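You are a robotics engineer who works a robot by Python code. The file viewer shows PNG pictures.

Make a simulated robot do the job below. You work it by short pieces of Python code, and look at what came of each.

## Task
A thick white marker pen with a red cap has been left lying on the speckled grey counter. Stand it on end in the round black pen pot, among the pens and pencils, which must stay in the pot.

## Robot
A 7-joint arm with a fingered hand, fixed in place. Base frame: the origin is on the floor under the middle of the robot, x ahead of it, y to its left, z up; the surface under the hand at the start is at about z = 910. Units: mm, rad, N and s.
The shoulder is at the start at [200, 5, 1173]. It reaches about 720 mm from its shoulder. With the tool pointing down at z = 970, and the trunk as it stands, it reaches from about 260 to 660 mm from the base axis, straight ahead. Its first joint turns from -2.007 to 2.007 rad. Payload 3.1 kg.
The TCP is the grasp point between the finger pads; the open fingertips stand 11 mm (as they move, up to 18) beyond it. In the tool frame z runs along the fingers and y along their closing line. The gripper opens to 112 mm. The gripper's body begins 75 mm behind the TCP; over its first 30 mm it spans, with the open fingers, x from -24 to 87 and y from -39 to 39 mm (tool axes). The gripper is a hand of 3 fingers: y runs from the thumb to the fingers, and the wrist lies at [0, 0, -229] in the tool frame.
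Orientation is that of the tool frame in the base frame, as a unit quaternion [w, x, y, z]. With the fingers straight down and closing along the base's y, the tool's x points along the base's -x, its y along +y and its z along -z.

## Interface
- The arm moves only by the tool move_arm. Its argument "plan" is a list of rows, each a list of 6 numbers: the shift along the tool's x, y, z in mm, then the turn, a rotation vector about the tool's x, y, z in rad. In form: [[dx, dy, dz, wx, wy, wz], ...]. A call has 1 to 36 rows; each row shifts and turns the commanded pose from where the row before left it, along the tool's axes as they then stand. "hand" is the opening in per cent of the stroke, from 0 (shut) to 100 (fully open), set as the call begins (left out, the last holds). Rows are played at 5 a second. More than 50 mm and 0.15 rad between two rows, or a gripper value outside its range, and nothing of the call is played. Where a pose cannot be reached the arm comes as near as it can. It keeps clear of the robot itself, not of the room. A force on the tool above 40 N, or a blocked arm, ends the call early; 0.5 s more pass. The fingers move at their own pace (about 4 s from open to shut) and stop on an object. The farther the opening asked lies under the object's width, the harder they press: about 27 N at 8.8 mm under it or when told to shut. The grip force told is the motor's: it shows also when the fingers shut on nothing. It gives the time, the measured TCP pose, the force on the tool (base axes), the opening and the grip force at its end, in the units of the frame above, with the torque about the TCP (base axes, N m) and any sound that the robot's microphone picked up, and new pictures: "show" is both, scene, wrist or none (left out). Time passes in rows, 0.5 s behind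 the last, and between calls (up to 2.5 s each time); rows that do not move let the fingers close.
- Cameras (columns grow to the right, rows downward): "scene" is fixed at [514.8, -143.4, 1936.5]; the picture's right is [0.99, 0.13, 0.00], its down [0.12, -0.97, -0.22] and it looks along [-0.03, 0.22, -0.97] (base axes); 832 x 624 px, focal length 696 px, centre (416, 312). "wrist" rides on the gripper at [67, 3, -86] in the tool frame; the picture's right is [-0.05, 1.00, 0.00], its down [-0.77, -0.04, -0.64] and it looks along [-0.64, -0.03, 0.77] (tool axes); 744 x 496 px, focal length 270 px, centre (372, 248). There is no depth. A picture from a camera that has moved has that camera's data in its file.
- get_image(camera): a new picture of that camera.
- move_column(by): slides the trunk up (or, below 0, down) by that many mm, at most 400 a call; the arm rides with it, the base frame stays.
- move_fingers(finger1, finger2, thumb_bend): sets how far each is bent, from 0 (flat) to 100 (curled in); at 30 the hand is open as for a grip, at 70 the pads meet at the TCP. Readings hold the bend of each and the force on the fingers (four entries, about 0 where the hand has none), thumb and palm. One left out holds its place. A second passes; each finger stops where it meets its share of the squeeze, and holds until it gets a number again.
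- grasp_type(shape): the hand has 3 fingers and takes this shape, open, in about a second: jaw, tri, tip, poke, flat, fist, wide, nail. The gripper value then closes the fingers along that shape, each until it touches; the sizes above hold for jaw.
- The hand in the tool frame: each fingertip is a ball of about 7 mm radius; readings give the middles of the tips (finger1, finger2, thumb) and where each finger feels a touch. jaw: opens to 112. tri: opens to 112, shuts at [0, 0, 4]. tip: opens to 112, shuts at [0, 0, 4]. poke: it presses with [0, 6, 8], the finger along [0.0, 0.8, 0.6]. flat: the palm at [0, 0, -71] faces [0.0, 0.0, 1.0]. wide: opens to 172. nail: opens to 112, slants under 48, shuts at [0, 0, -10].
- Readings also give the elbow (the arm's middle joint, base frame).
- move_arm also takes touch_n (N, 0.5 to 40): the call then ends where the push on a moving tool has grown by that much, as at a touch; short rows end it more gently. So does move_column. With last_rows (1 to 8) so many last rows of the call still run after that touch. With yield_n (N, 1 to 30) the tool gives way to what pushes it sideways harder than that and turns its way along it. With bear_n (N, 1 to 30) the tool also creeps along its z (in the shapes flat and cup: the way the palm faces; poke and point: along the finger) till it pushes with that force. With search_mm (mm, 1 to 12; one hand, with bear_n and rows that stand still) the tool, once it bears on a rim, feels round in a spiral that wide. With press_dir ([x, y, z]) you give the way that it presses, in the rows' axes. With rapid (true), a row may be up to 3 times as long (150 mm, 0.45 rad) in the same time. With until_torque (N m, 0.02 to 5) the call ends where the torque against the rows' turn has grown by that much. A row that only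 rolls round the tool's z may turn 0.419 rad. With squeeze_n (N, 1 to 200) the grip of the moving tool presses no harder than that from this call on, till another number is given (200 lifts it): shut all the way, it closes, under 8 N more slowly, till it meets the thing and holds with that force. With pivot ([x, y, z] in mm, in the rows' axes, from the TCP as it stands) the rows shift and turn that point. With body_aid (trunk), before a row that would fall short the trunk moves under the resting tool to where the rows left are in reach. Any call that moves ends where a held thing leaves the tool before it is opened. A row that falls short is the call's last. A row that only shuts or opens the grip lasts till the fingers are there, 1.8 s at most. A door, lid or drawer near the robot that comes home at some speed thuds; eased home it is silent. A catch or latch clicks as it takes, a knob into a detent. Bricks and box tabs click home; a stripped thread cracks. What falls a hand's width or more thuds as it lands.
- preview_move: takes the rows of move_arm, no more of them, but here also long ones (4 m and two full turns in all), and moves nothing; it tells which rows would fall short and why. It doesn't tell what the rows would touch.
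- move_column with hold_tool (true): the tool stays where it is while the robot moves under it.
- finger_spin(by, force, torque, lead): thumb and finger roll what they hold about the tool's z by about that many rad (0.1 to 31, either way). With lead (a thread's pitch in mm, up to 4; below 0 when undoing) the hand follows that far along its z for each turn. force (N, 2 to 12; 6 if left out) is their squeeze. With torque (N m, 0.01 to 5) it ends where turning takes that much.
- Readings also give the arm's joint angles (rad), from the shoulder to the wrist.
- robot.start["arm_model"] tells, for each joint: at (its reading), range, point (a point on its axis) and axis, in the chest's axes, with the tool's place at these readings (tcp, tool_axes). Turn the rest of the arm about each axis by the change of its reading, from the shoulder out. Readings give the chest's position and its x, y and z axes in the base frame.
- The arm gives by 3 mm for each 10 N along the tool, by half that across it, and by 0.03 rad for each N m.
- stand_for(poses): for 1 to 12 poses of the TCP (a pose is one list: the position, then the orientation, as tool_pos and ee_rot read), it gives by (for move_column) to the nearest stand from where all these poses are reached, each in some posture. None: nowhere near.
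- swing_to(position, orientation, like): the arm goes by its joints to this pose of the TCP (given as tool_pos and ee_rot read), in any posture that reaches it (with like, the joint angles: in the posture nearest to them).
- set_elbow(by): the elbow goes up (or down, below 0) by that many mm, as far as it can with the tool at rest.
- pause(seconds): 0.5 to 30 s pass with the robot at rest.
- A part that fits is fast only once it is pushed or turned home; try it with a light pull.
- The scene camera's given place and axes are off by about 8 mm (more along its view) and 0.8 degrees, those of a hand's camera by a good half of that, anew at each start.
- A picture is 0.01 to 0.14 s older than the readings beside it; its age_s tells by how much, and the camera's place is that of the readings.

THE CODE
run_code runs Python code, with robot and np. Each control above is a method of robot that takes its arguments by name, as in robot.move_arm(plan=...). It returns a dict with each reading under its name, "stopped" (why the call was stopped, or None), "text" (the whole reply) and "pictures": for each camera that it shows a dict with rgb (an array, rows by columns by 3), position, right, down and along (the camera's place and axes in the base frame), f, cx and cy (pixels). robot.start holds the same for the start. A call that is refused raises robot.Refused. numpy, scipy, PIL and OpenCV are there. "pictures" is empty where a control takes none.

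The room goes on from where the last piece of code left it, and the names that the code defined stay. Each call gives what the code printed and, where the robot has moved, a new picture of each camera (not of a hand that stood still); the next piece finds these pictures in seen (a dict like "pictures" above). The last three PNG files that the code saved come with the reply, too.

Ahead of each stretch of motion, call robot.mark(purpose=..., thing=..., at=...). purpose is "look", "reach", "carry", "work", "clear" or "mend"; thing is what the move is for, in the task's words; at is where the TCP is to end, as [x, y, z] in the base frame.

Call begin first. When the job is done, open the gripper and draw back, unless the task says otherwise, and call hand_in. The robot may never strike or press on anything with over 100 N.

Request:
begin()

```text
The code runs in /workdir/runs/start0.
t: 0.0
tool_pos: [365.4, 213.8, 1295.7]
ee_rot: [0.0, 0.001, 1.0, 0.0]
contact_force: [0.1, 0.6, 0.2]
ft_torque: [0.0, 0.01, 0.01]
grip_width: 112.0
grasp_force: 0.1
shape: jaw
bend: [30.0, 30.0, 30.0]
finger forces: [0.1, 0.0, 0.1, 0.1, 0.0, 0.1]
fingertips: [[9.8, 61.5, 5.5], [-10.5, 62.7, 4.4], [0.0, -63.2, 4.3]]
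joint angles: [-0.035, -0.867, 0.101, 1.157, 0.0, 1.88, -0.668]
elbow: [236.1, 50.2, 1424.4]
trunk travel left (down, up): [-770.0, 220.0]
chest position: [0.8, 1.6, 1193.2]
chest axes: [[1.0, 0.0, -0.0011], [0.0, 1.0, -0.0018], [0.0011, 0.0018, 1.0]]
at 0 s; pictures: scene, wrist
```

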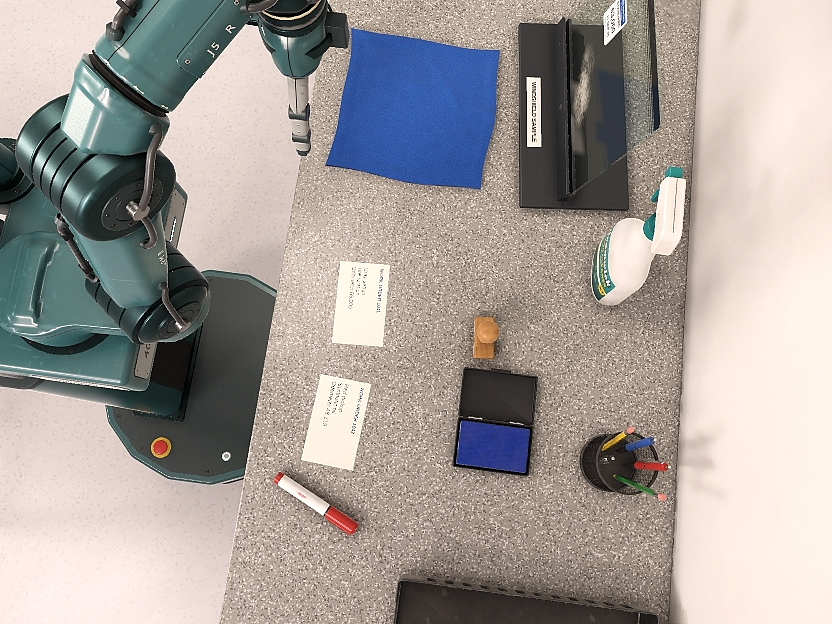

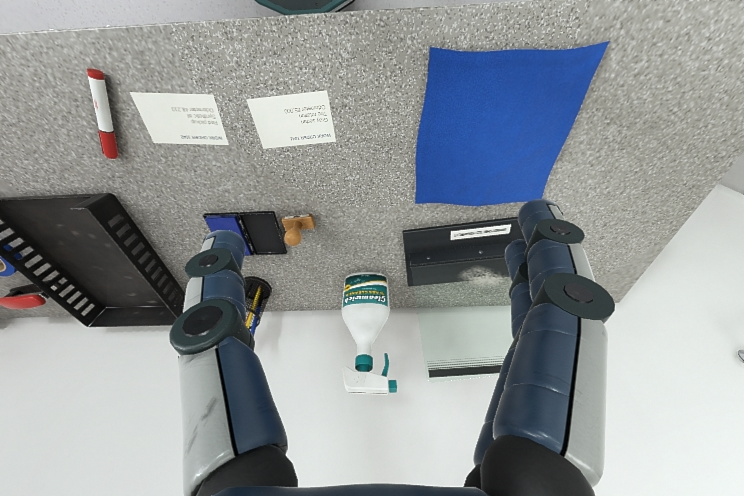

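```python
from PIL import Image
import json
S=robot.start
print(S.keys())
print(S['arm_model'])
for k,p in S['pictures'].items():
    print(k,{a:b for a,b in p.items() if a!='rgb'})
sc=S['pictures']['scene']; wr=S['pictures']['wrist']
def ray(p,u,v):
    d=np.array(p['along'])+np.array(p['right'])*(u-p['cx'])/p['f']+np.array(p['down'])*(v-p['cy'])/p['f']
    return np.array(p['position'],float),d/np.linalg.norm(d)
def onz(p,u,v,z):
    o,d=ray(p,u,v); return o+d*(z-o[2])/d[2]
def proj(p,X):
    r=np.array(X,float)-np.array(p['position']); z=r@np.array(p['along'])
    return np.array([p['cx']+p['f']*(r@np.array(p['right']))/z,p['cy']+p['f']*(r@np.array(p['down']))/z]).T
def tri(*rs):
    A=np.zeros((3,3));b=np.zeros(3)
    for o,d in rs:
        M=np.eye(3)-np.outer(d,d);A+=M;b+=M@o
    X=np.linalg.solve(A,b)
    return X,[np.linalg.norm(np.cross(X-o,d)) for o,d in rs]
def crop(p,box,s,name):
    im=Image.fromarray(p['rgb']).crop(box); im=im.resize((im.width*s,im.height*s),Image.LANCZOS); im.save(name)
crop(sc,(560,400,700,520),8,'a.png')
crop(sc,(255,450,385,550),8,'b.png')
crop(wr,(60,50,320,360),4,'c.png')
print(onz(sc,277,477,920),onz(sc,356,530,920))
print(tri(ray(sc,277,477),ray(wr,95,70)),tri(ray(sc,356,530),ray(wr,111,158)))
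```

```text
dict_keys(['stopped', 'text', 't', 'tool_pos', 'ee_rot', 'contact_force', 'ft_torque', 'grip_width', 'grasp_force', 'shape', 'bend', 'finger forces', 'fingertips', 'joint angles', 'elbow', 'trunk travel left (down, up)', 'chest position', 'chest axes', 'pictures', 'arm_model'])
{'at': [-0.03508, -0.86708, 0.1014, 1.15785, -0.00052, 1.88059, -0.66776], 'range': [[-1.95477, 1.95477], [-2.35619, 2.35619], [-0.31416, 2.70526], [0.03491, 2.56563], [-2.86234, 2.86234], [-2.00713, 2.00713], [-3.00197, 3.00197]], 'point': [[58.8, -1.9, -99.8], [198.6, 2.8, -19.7], [198.6, 2.8, 0.3], [233.7, 47.2, 231.4], [270.2, 93.4, 285.6], [361.3, 208.6, 333.3], [361.5, 208.9, 263.3]], 'axis': [[0.0011, 0.0018, -1.0], [0.0011, 0.0018, -1.0], [-0.7847, 0.6199, 0.0002], [-0.7847, 0.6199, 0.0002], [0.5897, 0.7463, 0.3086], [-0.7846, 0.6201, -0.0003], [0.0027, 0.0029, -1.0]], 'slides': [False, False, False, False, False, False, False], 'tcp': [361.9, 209.3, 104.5], 'tool_axes': [[-1.0, 0.0011, -0.0027], [0.0011, 1.0, 0.0029], [0.0027, 0.0029, -1.0]]}
scene {'position': array([ 514.8, -143.4, 1936.5]), 'right': array([0.9918, 0.1275, 0.    ]), 'down': array([ 0.1243, -0.9671, -0.2221]), 'along': array([-0.0283,  0.2203, -0.975 ]), 'f': 696.1, 'cx': 416.0, 'cy': 312.0, 'age_s': 0.041}
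wrist {'position': array([ 299. ,  216.6, 1381.3]), 'right': array([ 4.680e-02,  9.989e-01, -4.000e-04]), 'down': array([ 0.7709, -0.0358,  0.636 ]), 'along': array([ 0.6354, -0.0301, -0.7716]), 'f': 269.7, 'cx': 372.0, 'cy': 248.0, 'age_s': 0.029}
[ 320.0522137  -177.42311658  920.        ] [ 441.9504137  -234.44686011  920.        ]
(array([ 325.46730547, -176.03041533,  930.23498763]), [np.float64(3.544897087714171), np.float64(3.544897087714233)]) (array([ 446.51498531, -231.46761189,  935.77278827]), [np.float64(3.7550137204460126), np.float64(3.755013720446021)])
at 0 s; pictures: a.png, b.png, c.png
```

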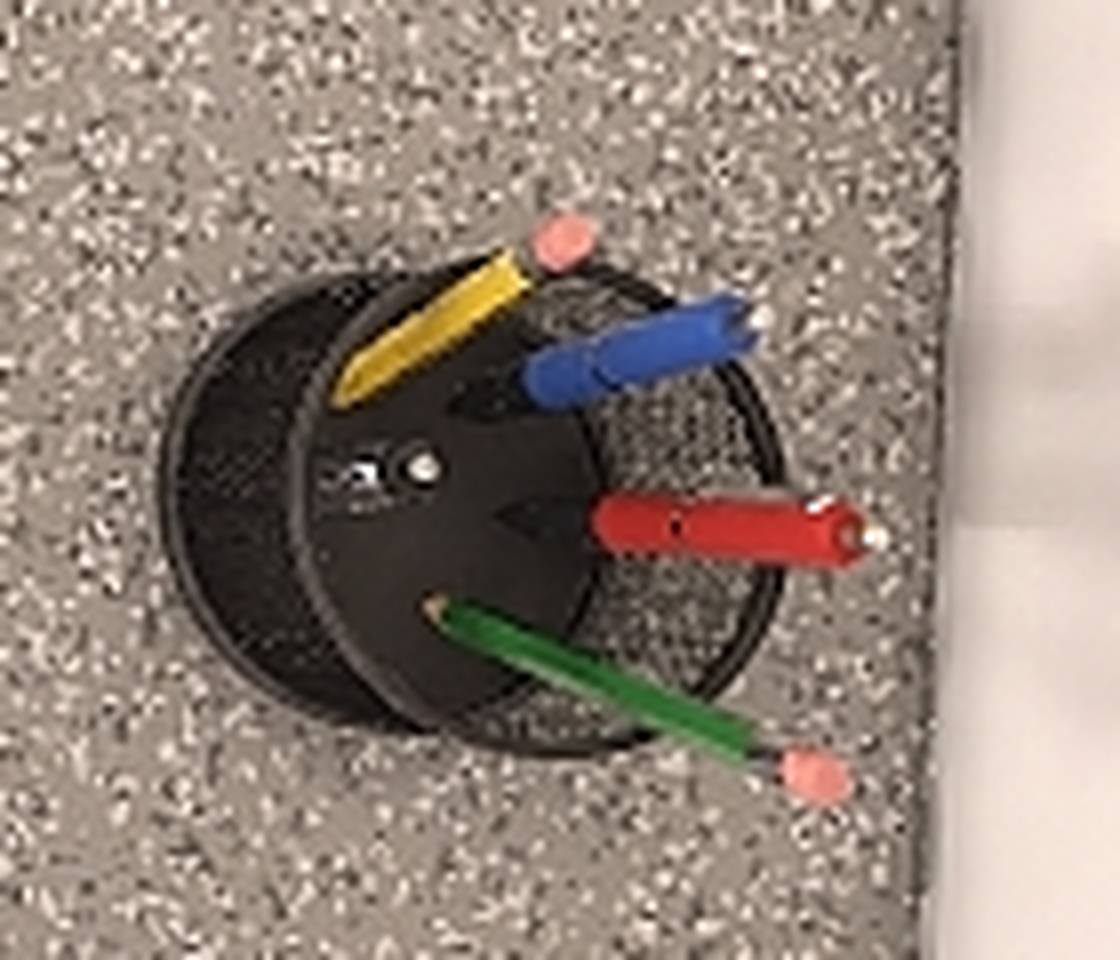

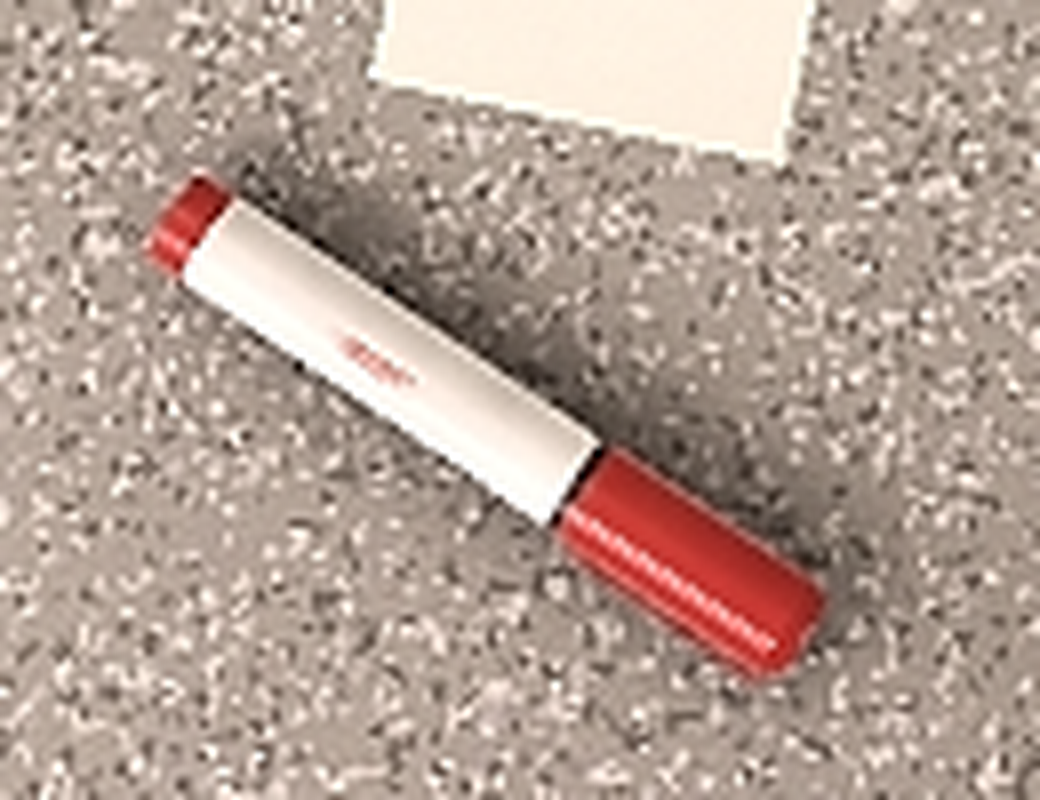

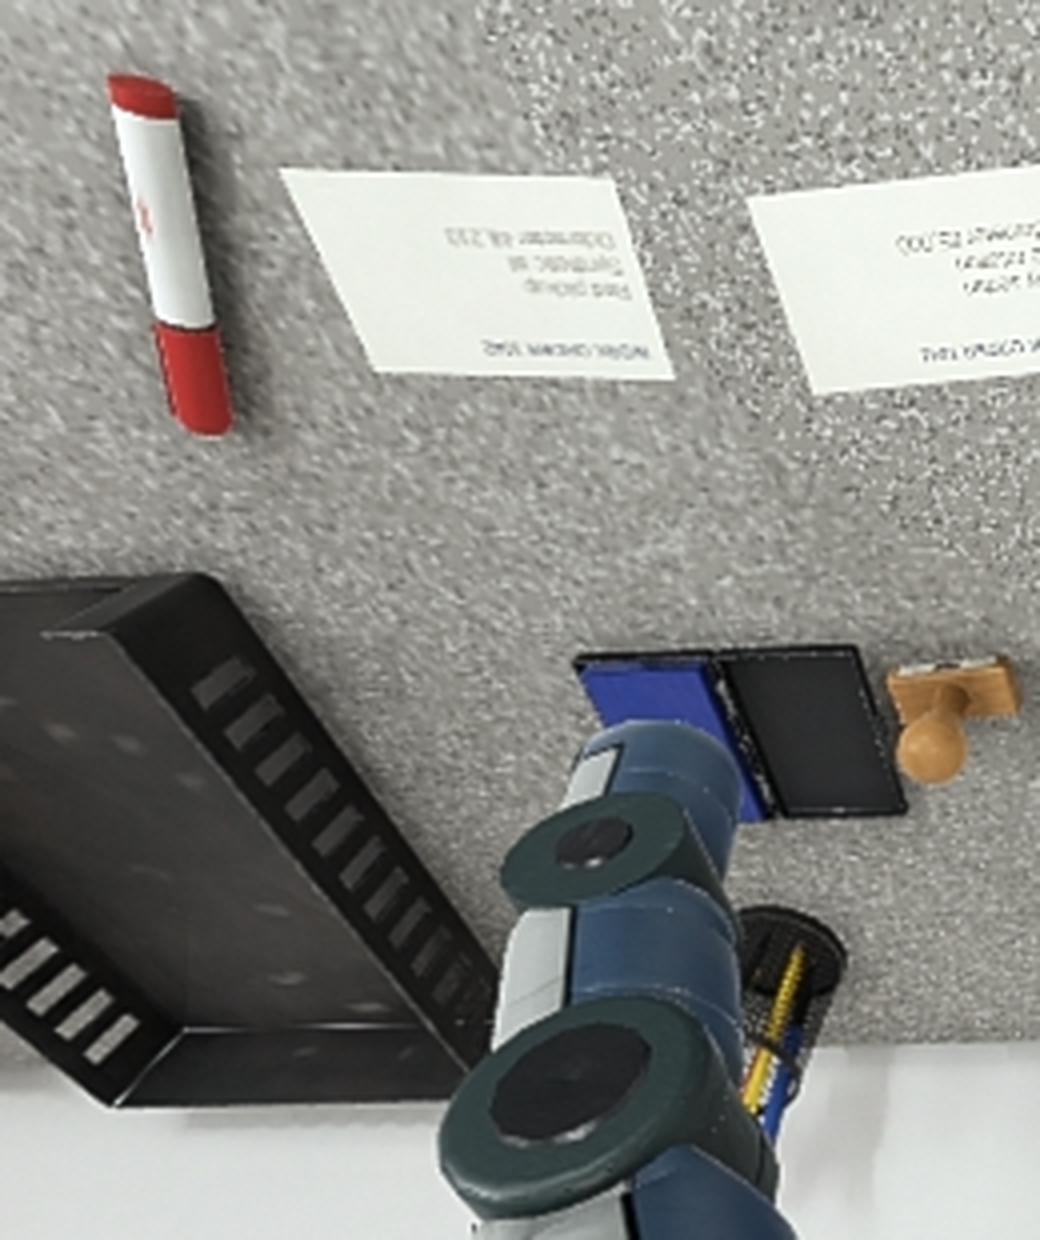

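```python
pairs=[((301.5,459.5),(130,92)),((353,470),(154,143)),((370,384),(228.5,145)),((320.5,375),(213,95)),
((332,342),(247,99.5)),((383,346),(263.5,148.5)),((389,263),(336,141.5)),((340,261),(326,90.5)),
((327,165),(430,47)),((480,188.5),(416,203.5)),((352,29),(609,41.5))]
for a,b in pairs:
    X,e=tri(ray(sc,*a),ray(wr,*b)); print(X.round(1),np.round(e[0],1),onz(sc,*a,910).round(1),onz(wr,*b,910).round(1))
print('base',onz(sc,607.6,462.4,912),onz(sc,579.5,462.4,912),onz(sc,635.7,462.4,912))
for z in (990,1000,1010,1020):
    print('rim',onz(sc,627,462.6,z),onz(sc,596,462.6,z),onz(sc,658,462.6,z))
print('wall',onz(sc,679,400,910),onz(sc,675,520,910),onz(sc,700,5,910))
print('edge',onz(sc,219,624,910),onz(sc,300,165,910))
print('tray',onz(sc,398,580,970),onz(sc,657,614,970))
crop(sc,(380,340,720,624),3,'a.png')
crop(wr,(215,260,295,355),10,'b.png')
```

```text
[ 354.8 -147.7  925.2] 3.6 [ 349. -149.  910.] [ 360.  -158.1  910. ]
[ 429.1 -152.7  926.4] 3.1 [ 424.9 -154.2  910. ] [ 436.6 -164.4  910. ]
[436.3 -28.8 930.6] 3.7 [431.5 -28.4 910. ] [445.9 -38.  910. ]
[363.5 -24.9 928.4] 4.2 [356.9 -24.5 910. ] [370.  -32.6 910. ]
[372.1  24.9 930.9] 3.3 [366.1  26.8 910. ] [378.5  17.7 910. ]
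[445.9  28.1 931.2] 2.1 [442.7  30.5 910. ] [454.6  20.4 910. ]
[437.5 151.5 941.6] 1.4 [434.  159.9 910. ] [448.7 147.8 910. ]
[365.4 146.  940.4] 2.4 [358.8 153.4 910. ] [372.1 142.6 910. ]
[323.1 288.8 954.3] 0.3 [314.2 308.1 910. ] [325.8 296.6 910. ]
[558.3 286.3 940.6] 0.1 [559.6 299.4 910. ] [576.3 291.2 910. ]
[327.8 515.2 959.9] 4.7 [317.5 554.8 910. ] [331.3 544.2 910. ]
base [786.74873312 -96.88972977 912.        ] [ 746.65277612 -102.0442312   912.        ] [826.84469012 -91.73522834 912.        ]
rim [791.63412505 -97.4030425  990.        ] [ 750.77044048 -102.65623849  990.        ] [832.49780961 -92.14984651 990.        ]
rim [ 788.70930598  -97.88901141 1000.        ] [ 748.27735606 -103.08670612 1000.        ] [ 829.14125589  -92.6913167  1000.        ]
rim [ 785.7844869   -98.37498033 1010.        ] [ 745.78427164 -103.51717376 1010.        ] [ 825.78470217  -93.23278689 1010.        ]
rim [ 782.85966783  -98.86094924 1020.        ] [ 743.29118722 -103.94764139 1020.        ] [ 822.42814845  -93.77425708 1020.        ]
wall [885.39105056   6.22665689 910.        ] [ 887.26987693 -164.33440651  910.        ] [891.11065877 674.52180941 910.        ]
edge [ 272.85291991 -381.50348624  910.        ] [271.66732327 302.64019084 910.        ]
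tray [ 509.24935015 -284.963049    970.        ] [ 847.68721898 -283.34677373  970.        ]
at 0 s; pictures: a.png, b.png
```

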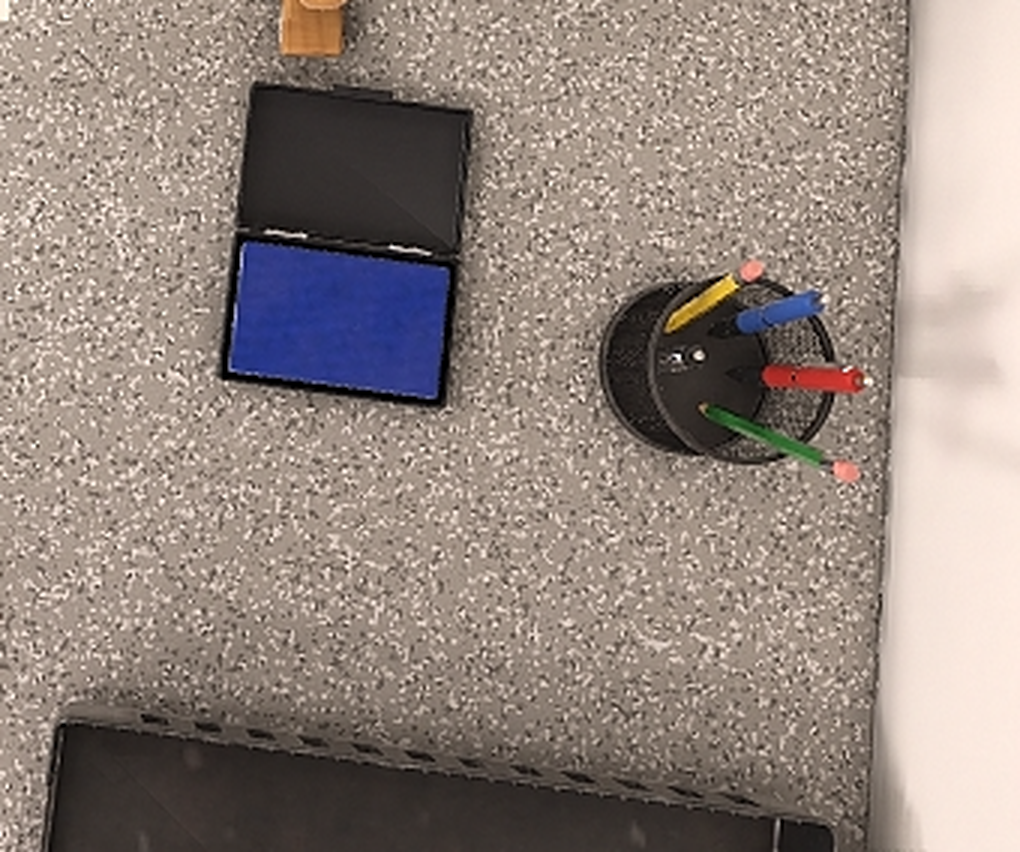

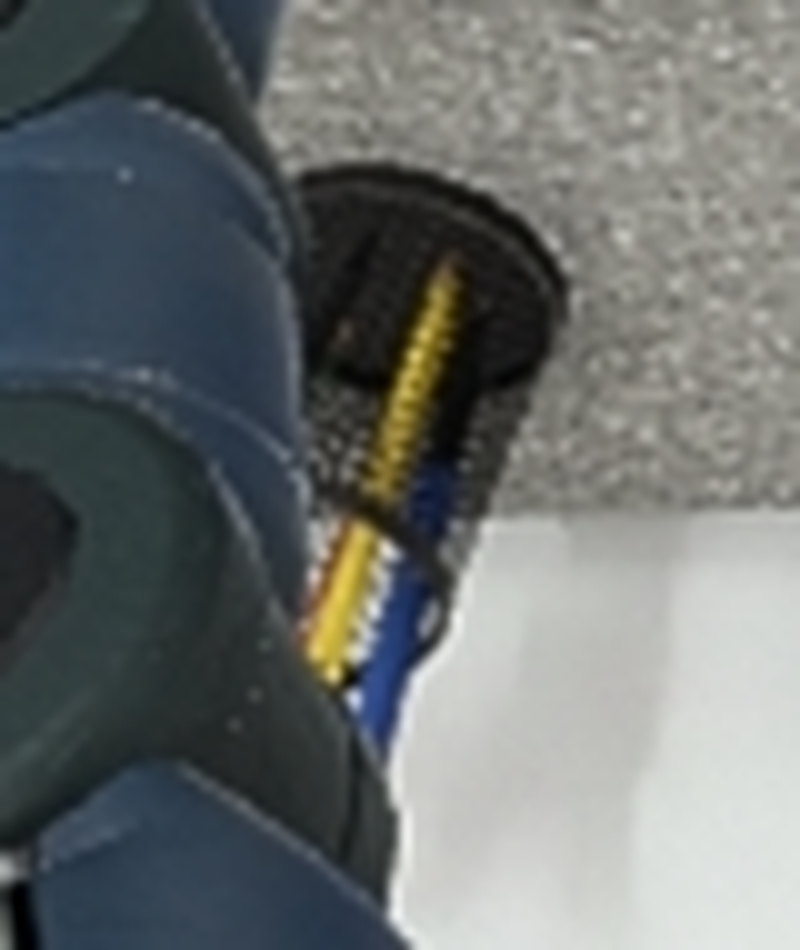

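```python
from scipy.spatial.transform import Rotation as Rot, Slerp
def q2R(q): return Rot.from_quat([q[1],q[2],q[3],q[0]]).as_matrix()
def R2q(R):
    q=Rot.from_matrix(R).as_quat(); return [q[3],q[0],q[1],q[2]]
def rows_from(p0,R0,poses):
    rows=[];p=np.array(p0,float);R=R0
    for p1,R1 in poses:
        rows.append([float(x) for x in np.r_[R.T@(np.array(p1)-p),Rot.from_matrix(R.T@R1).as_rotvec()]])
        p=np.array(p1,float);R=R1
    return rows
def slerp(R0,R1,s): return R0@Rot.from_rotvec(s*Rot.from_matrix(R0.T@R1).as_rotvec()).as_matrix()
def ease(n):
    t=np.arange(1,n+1)/n; return 0.5*t+0.5*(3*t**2-2*t**3)
def bez(P,s):
    P=[np.array(x,float) for x in P]
    while len(P)>1: P=[(1-s)*a+s*b for a,b in zip(P[:-1],P[1:])]
    return P[0]
up=np.array([0,0,1.])
def Rgrasp(m,al):
    z=np.sin(al)*m-np.cos(al)*up; x=-np.cos(al)*m-np.sin(al)*up
    return np.c_[x,np.cross(z,x),z]
def Rpot(h,pitch,roll=0):
    f=np.array([np.cos(h),np.sin(h),0]); z=np.cos(pitch)*f-np.sin(pitch)*up; x=np.sin(pitch)*f+np.cos(pitch)*up
    return np.c_[x,np.cross(z,x),z]@Rot.from_rotvec([0,0,roll]).as_matrix()
tail=onz(sc,255+176/8-.5,450+210/8-.5,920); cap=onz(sc,255+800/8-.5,450+643/8-.5,920)
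tailw=onz(wr,60+141/4-.5,50+80/4-.5,920); capw=onz(wr,60+208/4-.5,50+432/4-.5,920)
print(tail,cap,np.linalg.norm(cap-tail),tailw,capw,np.linalg.norm(capw-tailw))
m=(cap-tail)/np.linalg.norm(cap-tail); print(np.degrees(np.arctan2(m[1],m[0])))
for n,(u,v),z in [('yel',(565,240),1095),('grn',(817,777),1095),('blu',(760,318),1058),('red',(875,537),1058),('blk',(424,467),1058),('grn0',(430,605),914),('red0',(495,518),914),('blu0',(447,405),914)]:
    print(n,onz(sc,560+u/8-.5,400+v/8-.5,z).round(1))
p0=np.array(S['tool_pos']);R0=q2R(S['ee_rot'])
al=np.radians(15)
Rg=Rgrasp(m,al)
g=(tail+tailw)/2+m*20; g[2]=920
pg=g-Rg[:,2]*8+up*3
ppre=pg-Rg[:,2]*65
print(pg,ppre)
print(robot.preview_move(plan=rows_from(p0,R0,[(ppre,Rg),(pg,Rg)]))['text'])
for h in (10,20,30,35):
    Rp=Rpot(np.radians(h),np.radians(8))
    print(h,robot.stand_for(poses=[list(pg)+R2q(Rg),[768,-125,1035]+R2q(Rp),[768,-125,1160]+R2q(Rp)])['text'])
```

```text
[ 319.05078514 -175.8084778   920.        ] [ 439.84604067 -234.5487064   920.        ] 134.3201705488917 [ 328.82368371 -183.23038523  920.        ] [ 454.31517691 -243.89606038  920.        ] 139.38593546277247
-25.932694185657418
yel [ 762.3  -63.4 1095. ]
grn [ 803.4 -136.2 1095. ]
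blu [ 803.9  -68.  1058. ]
red [ 823.2  -99.  1058. ]
blk [ 753.6  -97.3 1058. ]
grn0 [ 795.4 -113.7  914. ]
red0 [806.  -97.1 914. ]
blu0 [796.2 -78.3 914. ]
[ 340.06133701 -187.36024834  930.72740661] [ 324.93205809 -180.00319364  993.51258532]
every row is in reach
fingertips at the last pose, as now bent (base frame): [[359.0, -129.0, 923.0], [376.0, -138.0, 929.0], [312.0, -246.0, 927.0]]
10 by: 0.0
20 by: 0.0
30 by: 0.0
35 by: None
at 0 s; pictures: scene, wrist
```

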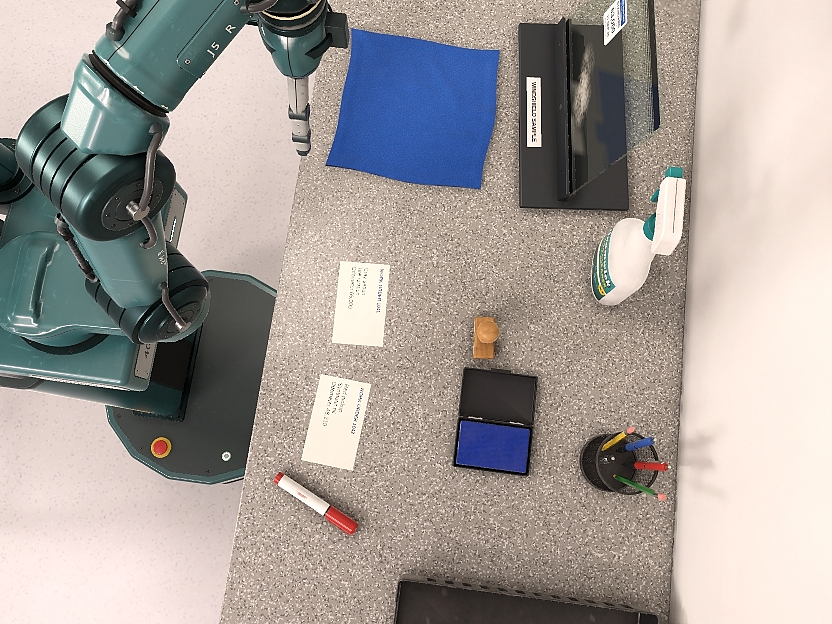

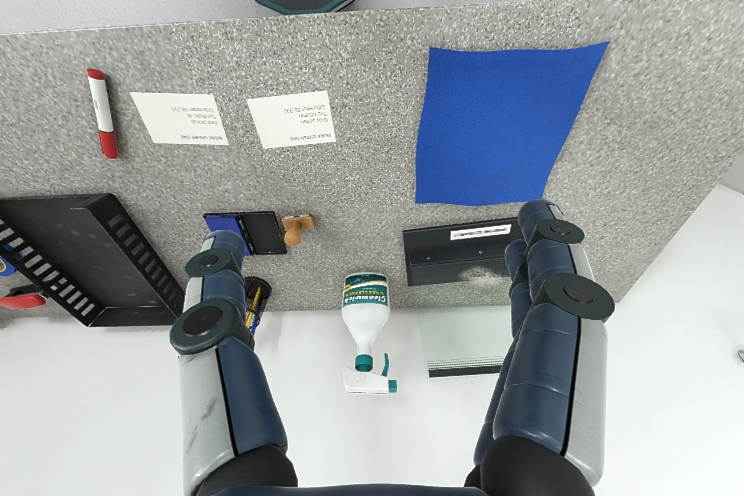

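```python
P=[p0,[410,60,1230],ppre+np.array([20,10,130]),ppre]
n=17
appr=[(bez(P,s),slerp(R0,Rg,s)) for s in ease(n)]
rows=rows_from(p0,R0,appr); print(np.linalg.norm(np.array(rows)[:,:3],axis=1).round(0))
print(robot.preview_move(plan=rows)['text'])
for h in (10,20,28):
    Rp=Rpot(np.radians(h),np.radians(10))
    rv=Rot.from_matrix(Rp@Rg.T).as_rotvec(); print(h,np.degrees(np.linalg.norm(rv)),rv/np.linalg.norm(rv))
    pl=pg+up*80
    Pc=[pl,pl+[20,0,120],[650,-170,1220],[768,-125,1190]]
    car=[(bez(Pc,s),slerp(Rg,Rp,s)) for s in np.linspace(0,1,11)[1:]]
    poses=appr[1::3]+[(pg,Rg),(pl,Rg)]+car+[(np.array([768,-125,1035.]),Rp)]
    print(len(poses),robot.preview_move(plan=rows_from(p0,R0,poses))['text'])
```

```text
[18. 23. 28. 33. 37. 40. 41. 42. 41. 40. 37. 33. 29. 25. 21. 18. 14.]
every row is in reach
fingertips at the last pose, as now bent (base frame): [[343.0, -122.0, 986.0], [361.0, -130.0, 991.0], [297.0, -238.0, 990.0]]
10 155.9437948469702 [ 0.74655253 -0.104474   -0.65707268]
19 every row is in reach
fingertips at the last pose, as now bent (base frame): [[784.0, -186.0, 1045.0], [781.0, -186.0, 1025.0], [760.0, -63.0, 1035.0]]
20 149.43139080977352 [ 0.76328718 -0.03955265 -0.64484747]
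19 every row is in reach
fingertips at the last pose, as now bent (base frame): [[794.0, -182.0, 1045.0], [791.0, -183.0, 1025.0], [749.0, -65.0, 1035.0]]
28 144.32024315521218 [ 0.77439297  0.01397207 -0.63255064]
19 every row is in reach
fingertips at the last pose, as now bent (base frame): [[802.0, -177.0, 1045.0], [799.0, -179.0, 1025.0], [741.0, -68.0, 1035.0]]
at 0 s; pictures: scene, wrist
```

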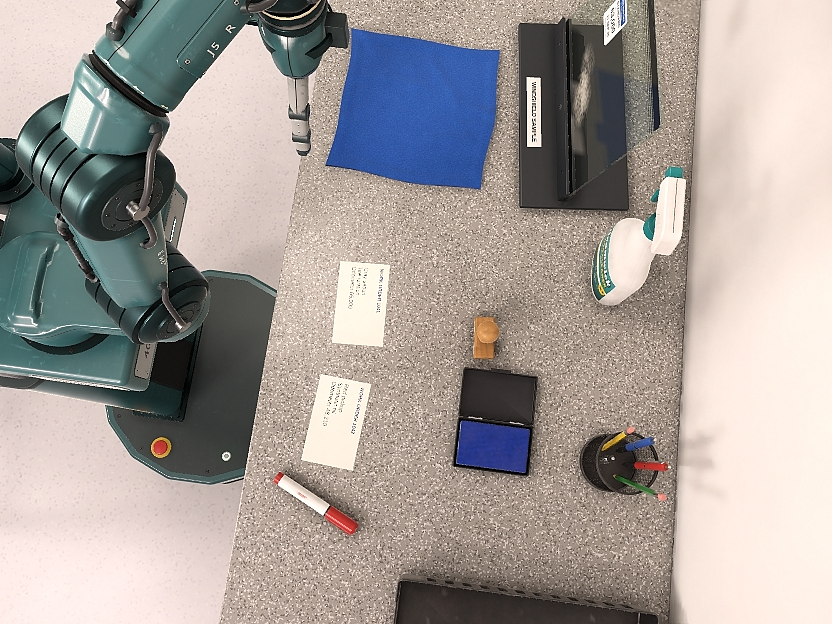

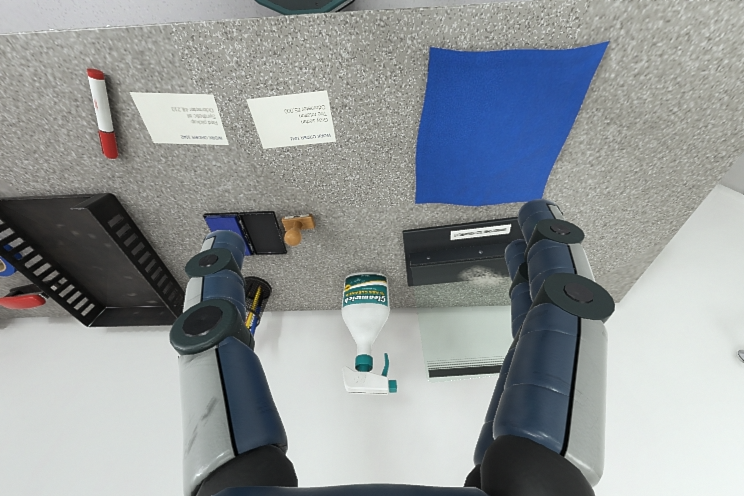

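```python
robot.mark(purpose="reach",thing="white marker pen with a red cap",at=[float(x) for x in pg])
r1=robot.move_arm(plan=rows,hand=34,show="both")
print(r1['text'])
cmd=(ppre.copy(),Rg.copy())
```

```text
t: 4.0
tool_pos: [321.9, -181.9, 993.8]
ee_rot: [0.129, 0.221, 0.966, -0.028]
contact_force: [-0.8, -0.2, -0.7]
ft_torque: [-0.03, -0.01, -0.01]
grip_width: 37.4
grasp_force: 0.1
shape: jaw
bend: [57.0, 57.0, 57.0]
finger forces: [0.0, 0.0, 0.1, 0.0, 0.0, 0.0]
fingertips: [[9.7, 25.9, 4.8], [-9.2, 26.6, 5.1], [0.0, -26.8, 3.5]]
joint angles: [1.637, -1.562, 0.272, 2.447, -0.494, 0.199, -0.721]
elbow: [145.8, -147.0, 1406.9]
joints allow a turn about the tool's z of: [3.84, -2.443]
trunk travel left (down, up): [-770.0, 220.0]
chest position: [0.9, 0.4, 1190.4]
chest axes: [[1.0, 0.0, 0.0002], [0.0, 1.0, 0.0004], [-0.0002, -0.0004, 1.0]]
at 4 s; pictures: scene, wrist
```

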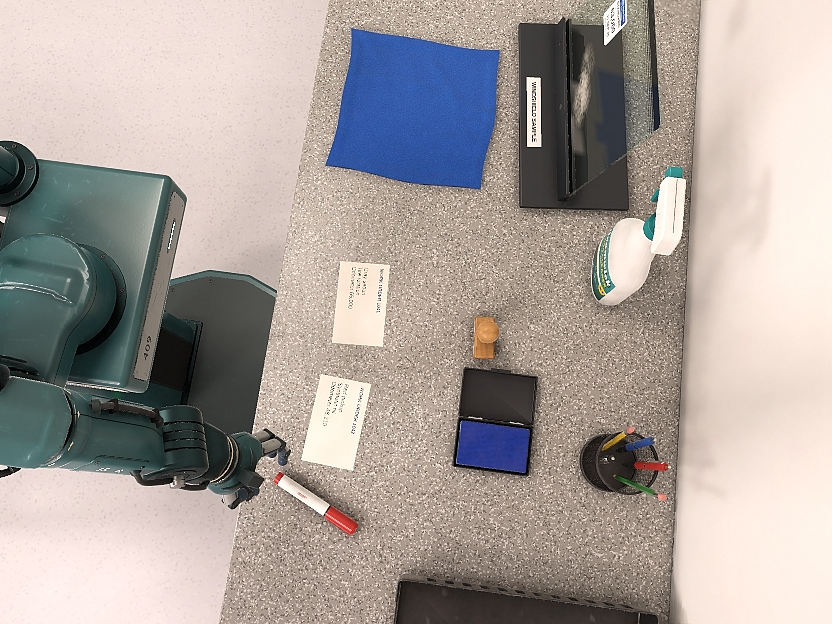

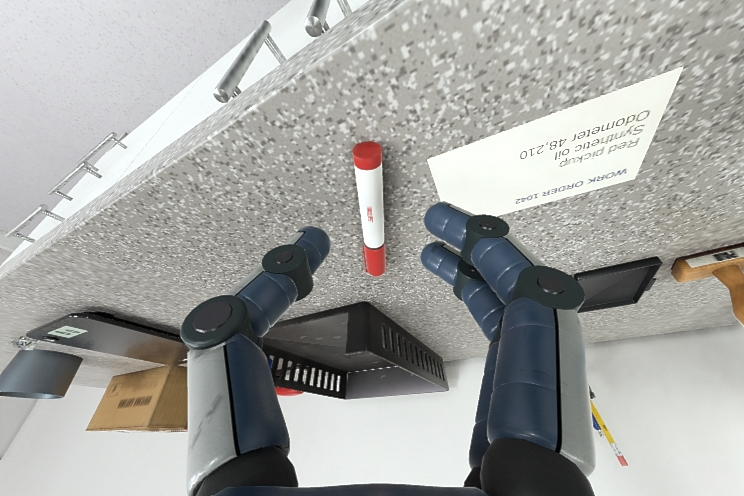

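```python
import cv2
w1=seen['wrist']; s1=seen['scene']
print({a:b for a,b in w1.items() if a!='rgb'})
print({a:b for a,b in r1['pictures']['wrist'].items() if a!='rgb'})
crop(w1,(290,120,470,300),6,'a.png')
# top-down rectifications
def rect(p,z,x0,x1,y0,y1,res):
    xs=np.arange(x0,x1,res); ys=np.arange(y1,y0,-res)
    X,Y=np.meshgrid(xs,ys); P=np.c_[X.ravel(),Y.ravel(),np.full(X.size,z)]
    uv=proj(p,P).reshape(X.shape+(2,)).astype(np.float32)
    return cv2.remap(p['rgb'],uv[...,0],uv[...,1],cv2.INTER_CUBIC)
ims=[rect(p,910,250,750,-350,100,1.0) for p in (s1,wr,w1)]
Image.fromarray(np.hstack(ims)).save('b.png')
crop(s1,(200,410,380,550),6,'c.png')
for z in (915,920,925):
    print(onz(w1,367.5,153,z),onz(w1,375,272,z))
print(onz(w1,427.5,159,910),onz(w1,683,67,910),onz(w1,635,179,910))
```

```text
{'position': array([ 247.2, -141.4, 1059.3]), 'right': array([0.4752, 0.8798, 0.0153]), 'down': array([ 0.5041, -0.2864,  0.8148]), 'along': array([ 0.7212, -0.3795, -0.5796]), 'f': 269.7, 'cx': 372.0, 'cy': 248.0, 'age_s': 0.028}
{'position': array([ 247.2, -141.4, 1059.3]), 'right': array([0.4752, 0.8798, 0.0153]), 'down': array([ 0.5041, -0.2864,  0.8148]), 'along': array([ 0.7212, -0.3795, -0.5796]), 'f': 269.7, 'cx': 372.0, 'cy': 248.0, 'age_s': 0.028}
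[ 336.37473644 -190.2229166   915.        ] [ 466.77007    -253.89708343  915.        ]
[ 333.28482874 -188.53120084  920.        ] [ 459.16195947 -249.99905559  920.        ]
[ 330.19492103 -186.83948509  925.        ] [ 451.55384894 -246.10102775  925.        ]
[ 362.46681448 -159.75758127  910.        ] [372.54225205 -30.01109657 910.        ] [451.05091598 -34.85862764 910.        ]
at 4 s; pictures: a.png, b.png, c.png
```

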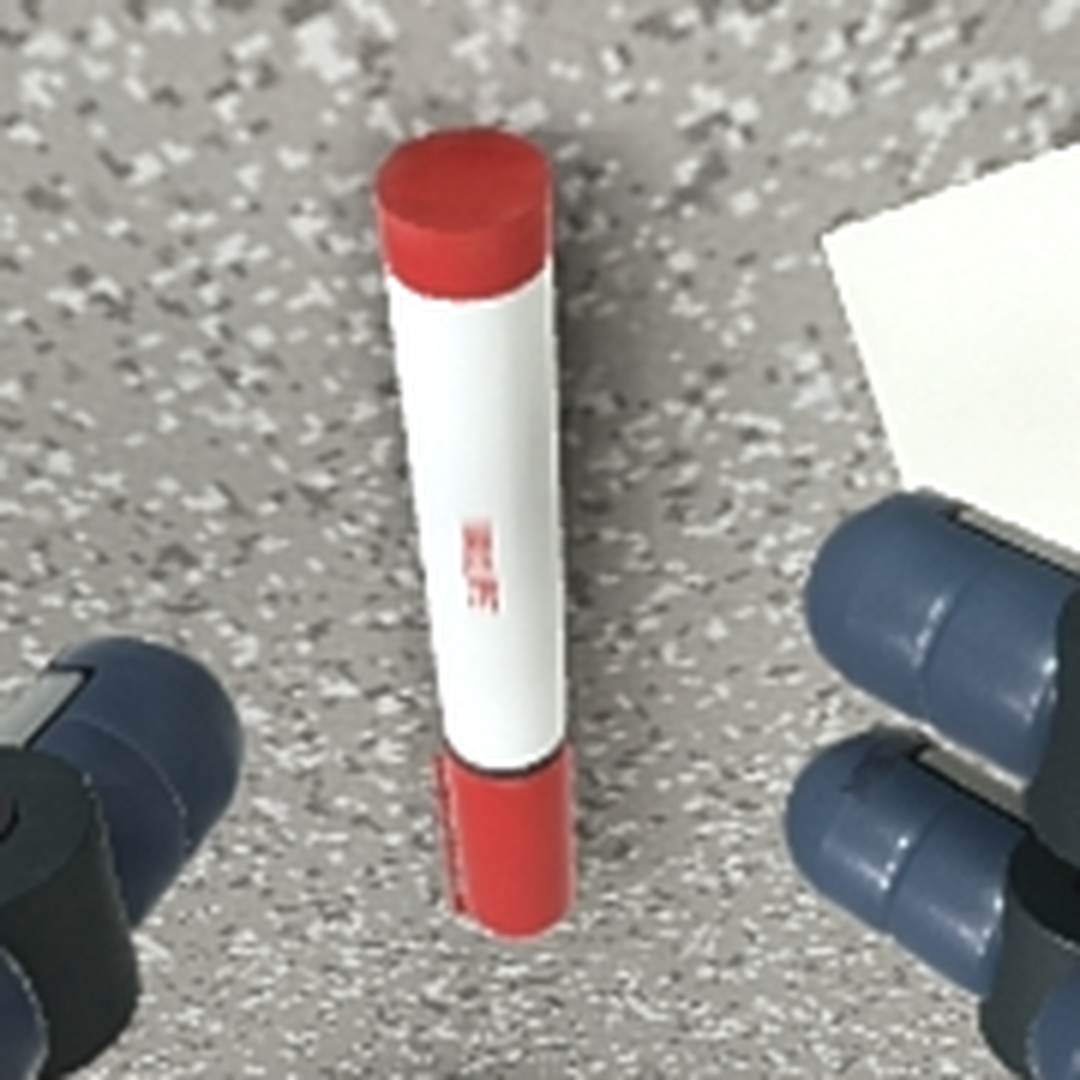

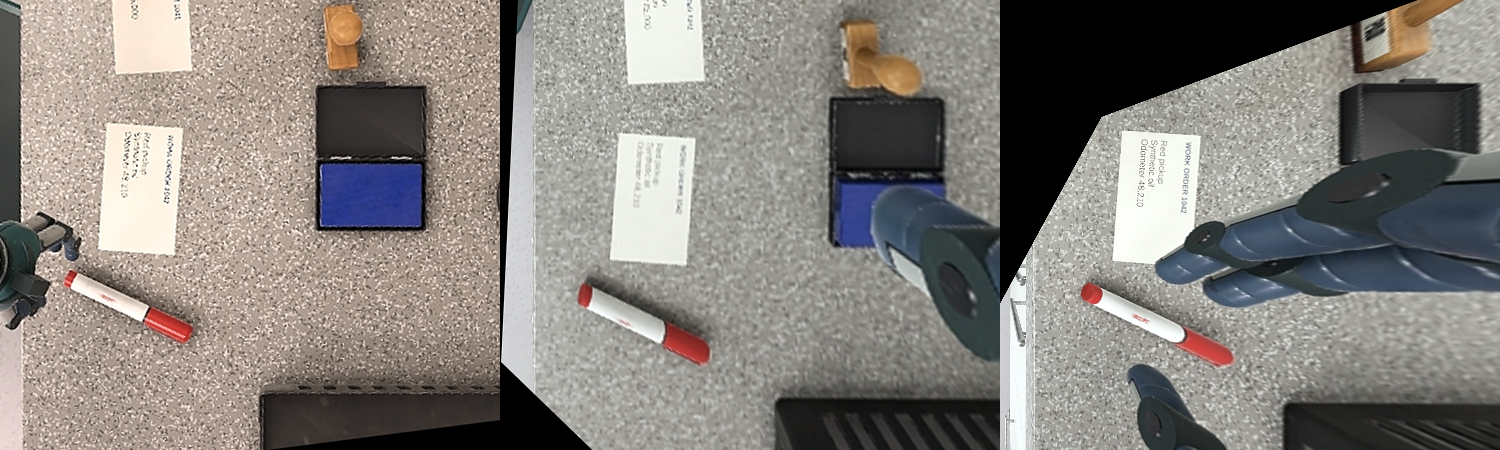

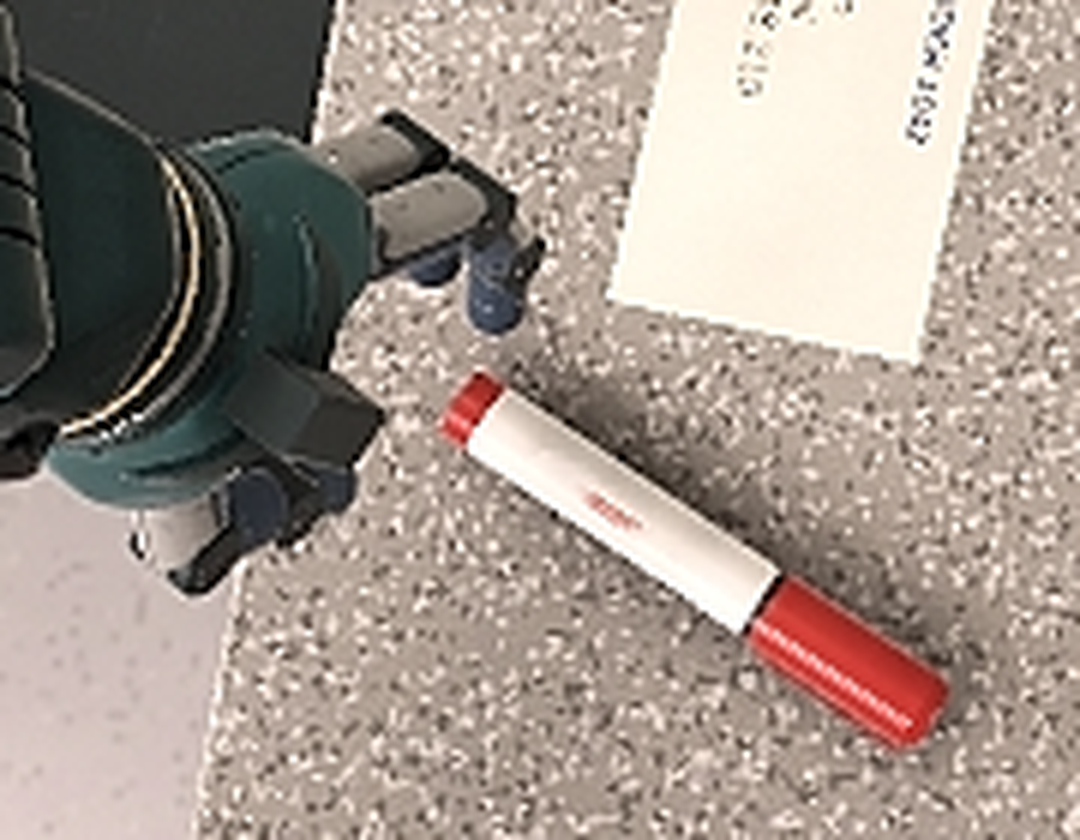

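```python
from PIL import ImageDraw
from scipy.optimize import least_squares
def tips(r):
    return np.array(r['tool_pos'])+np.array(r['fingertips'])@q2R(r['ee_rot']).T
def overlay(p,box,s,name,balls=(),lines=()):
    im=Image.fromarray(p['rgb']).crop(box); im=im.resize((im.width*s,im.height*s),Image.LANCZOS); d=ImageDraw.Draw(im)
    T=lambda X:(proj(p,X)+.5-np.array(box[:2]))*s
    for X,rad in balls:
        c=T(X); rr=rad*p['f']/((X-p['position'])@p['along'])*s
        d.ellipse([c[0]-rr,c[1]-rr,c[0]+rr,c[1]+rr],outline=(0,255,0))
    for L in lines: d.line([tuple(T(X)) for X in L],fill=(0,255,255))
    im.save(name)
print(proj(w1,tips(r1)),proj(s1,tips(r1)))
overlay(w1,(290,120,470,300),6,'a.png',[(X,7) for X in tips(r1)])
overlay(s1,(200,410,320,520),9,'b.png',[(X,7) for X in tips(r1)])
def subpix(p,uv,w=3):
    g=cv2.cvtColor(p['rgb'],cv2.COLOR_RGB2GRAY)
    return cv2.cornerSubPix(g,np.array([[uv]],np.float32),(w,w),(-1,-1),(3,30,.01))[0,0]
crop(w1,(560,230,744,480),4,'c.png')
```

```text
[[434.96534176 207.55255261]
 [432.05738428 245.15198023]
 [304.02044179 234.95198388]] [[274.45238297 460.92257252]
 [285.30340436 468.14774167]
 [256.07108668 499.10236142]]
at 4 s; pictures: a.png, b.png, c.png
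```

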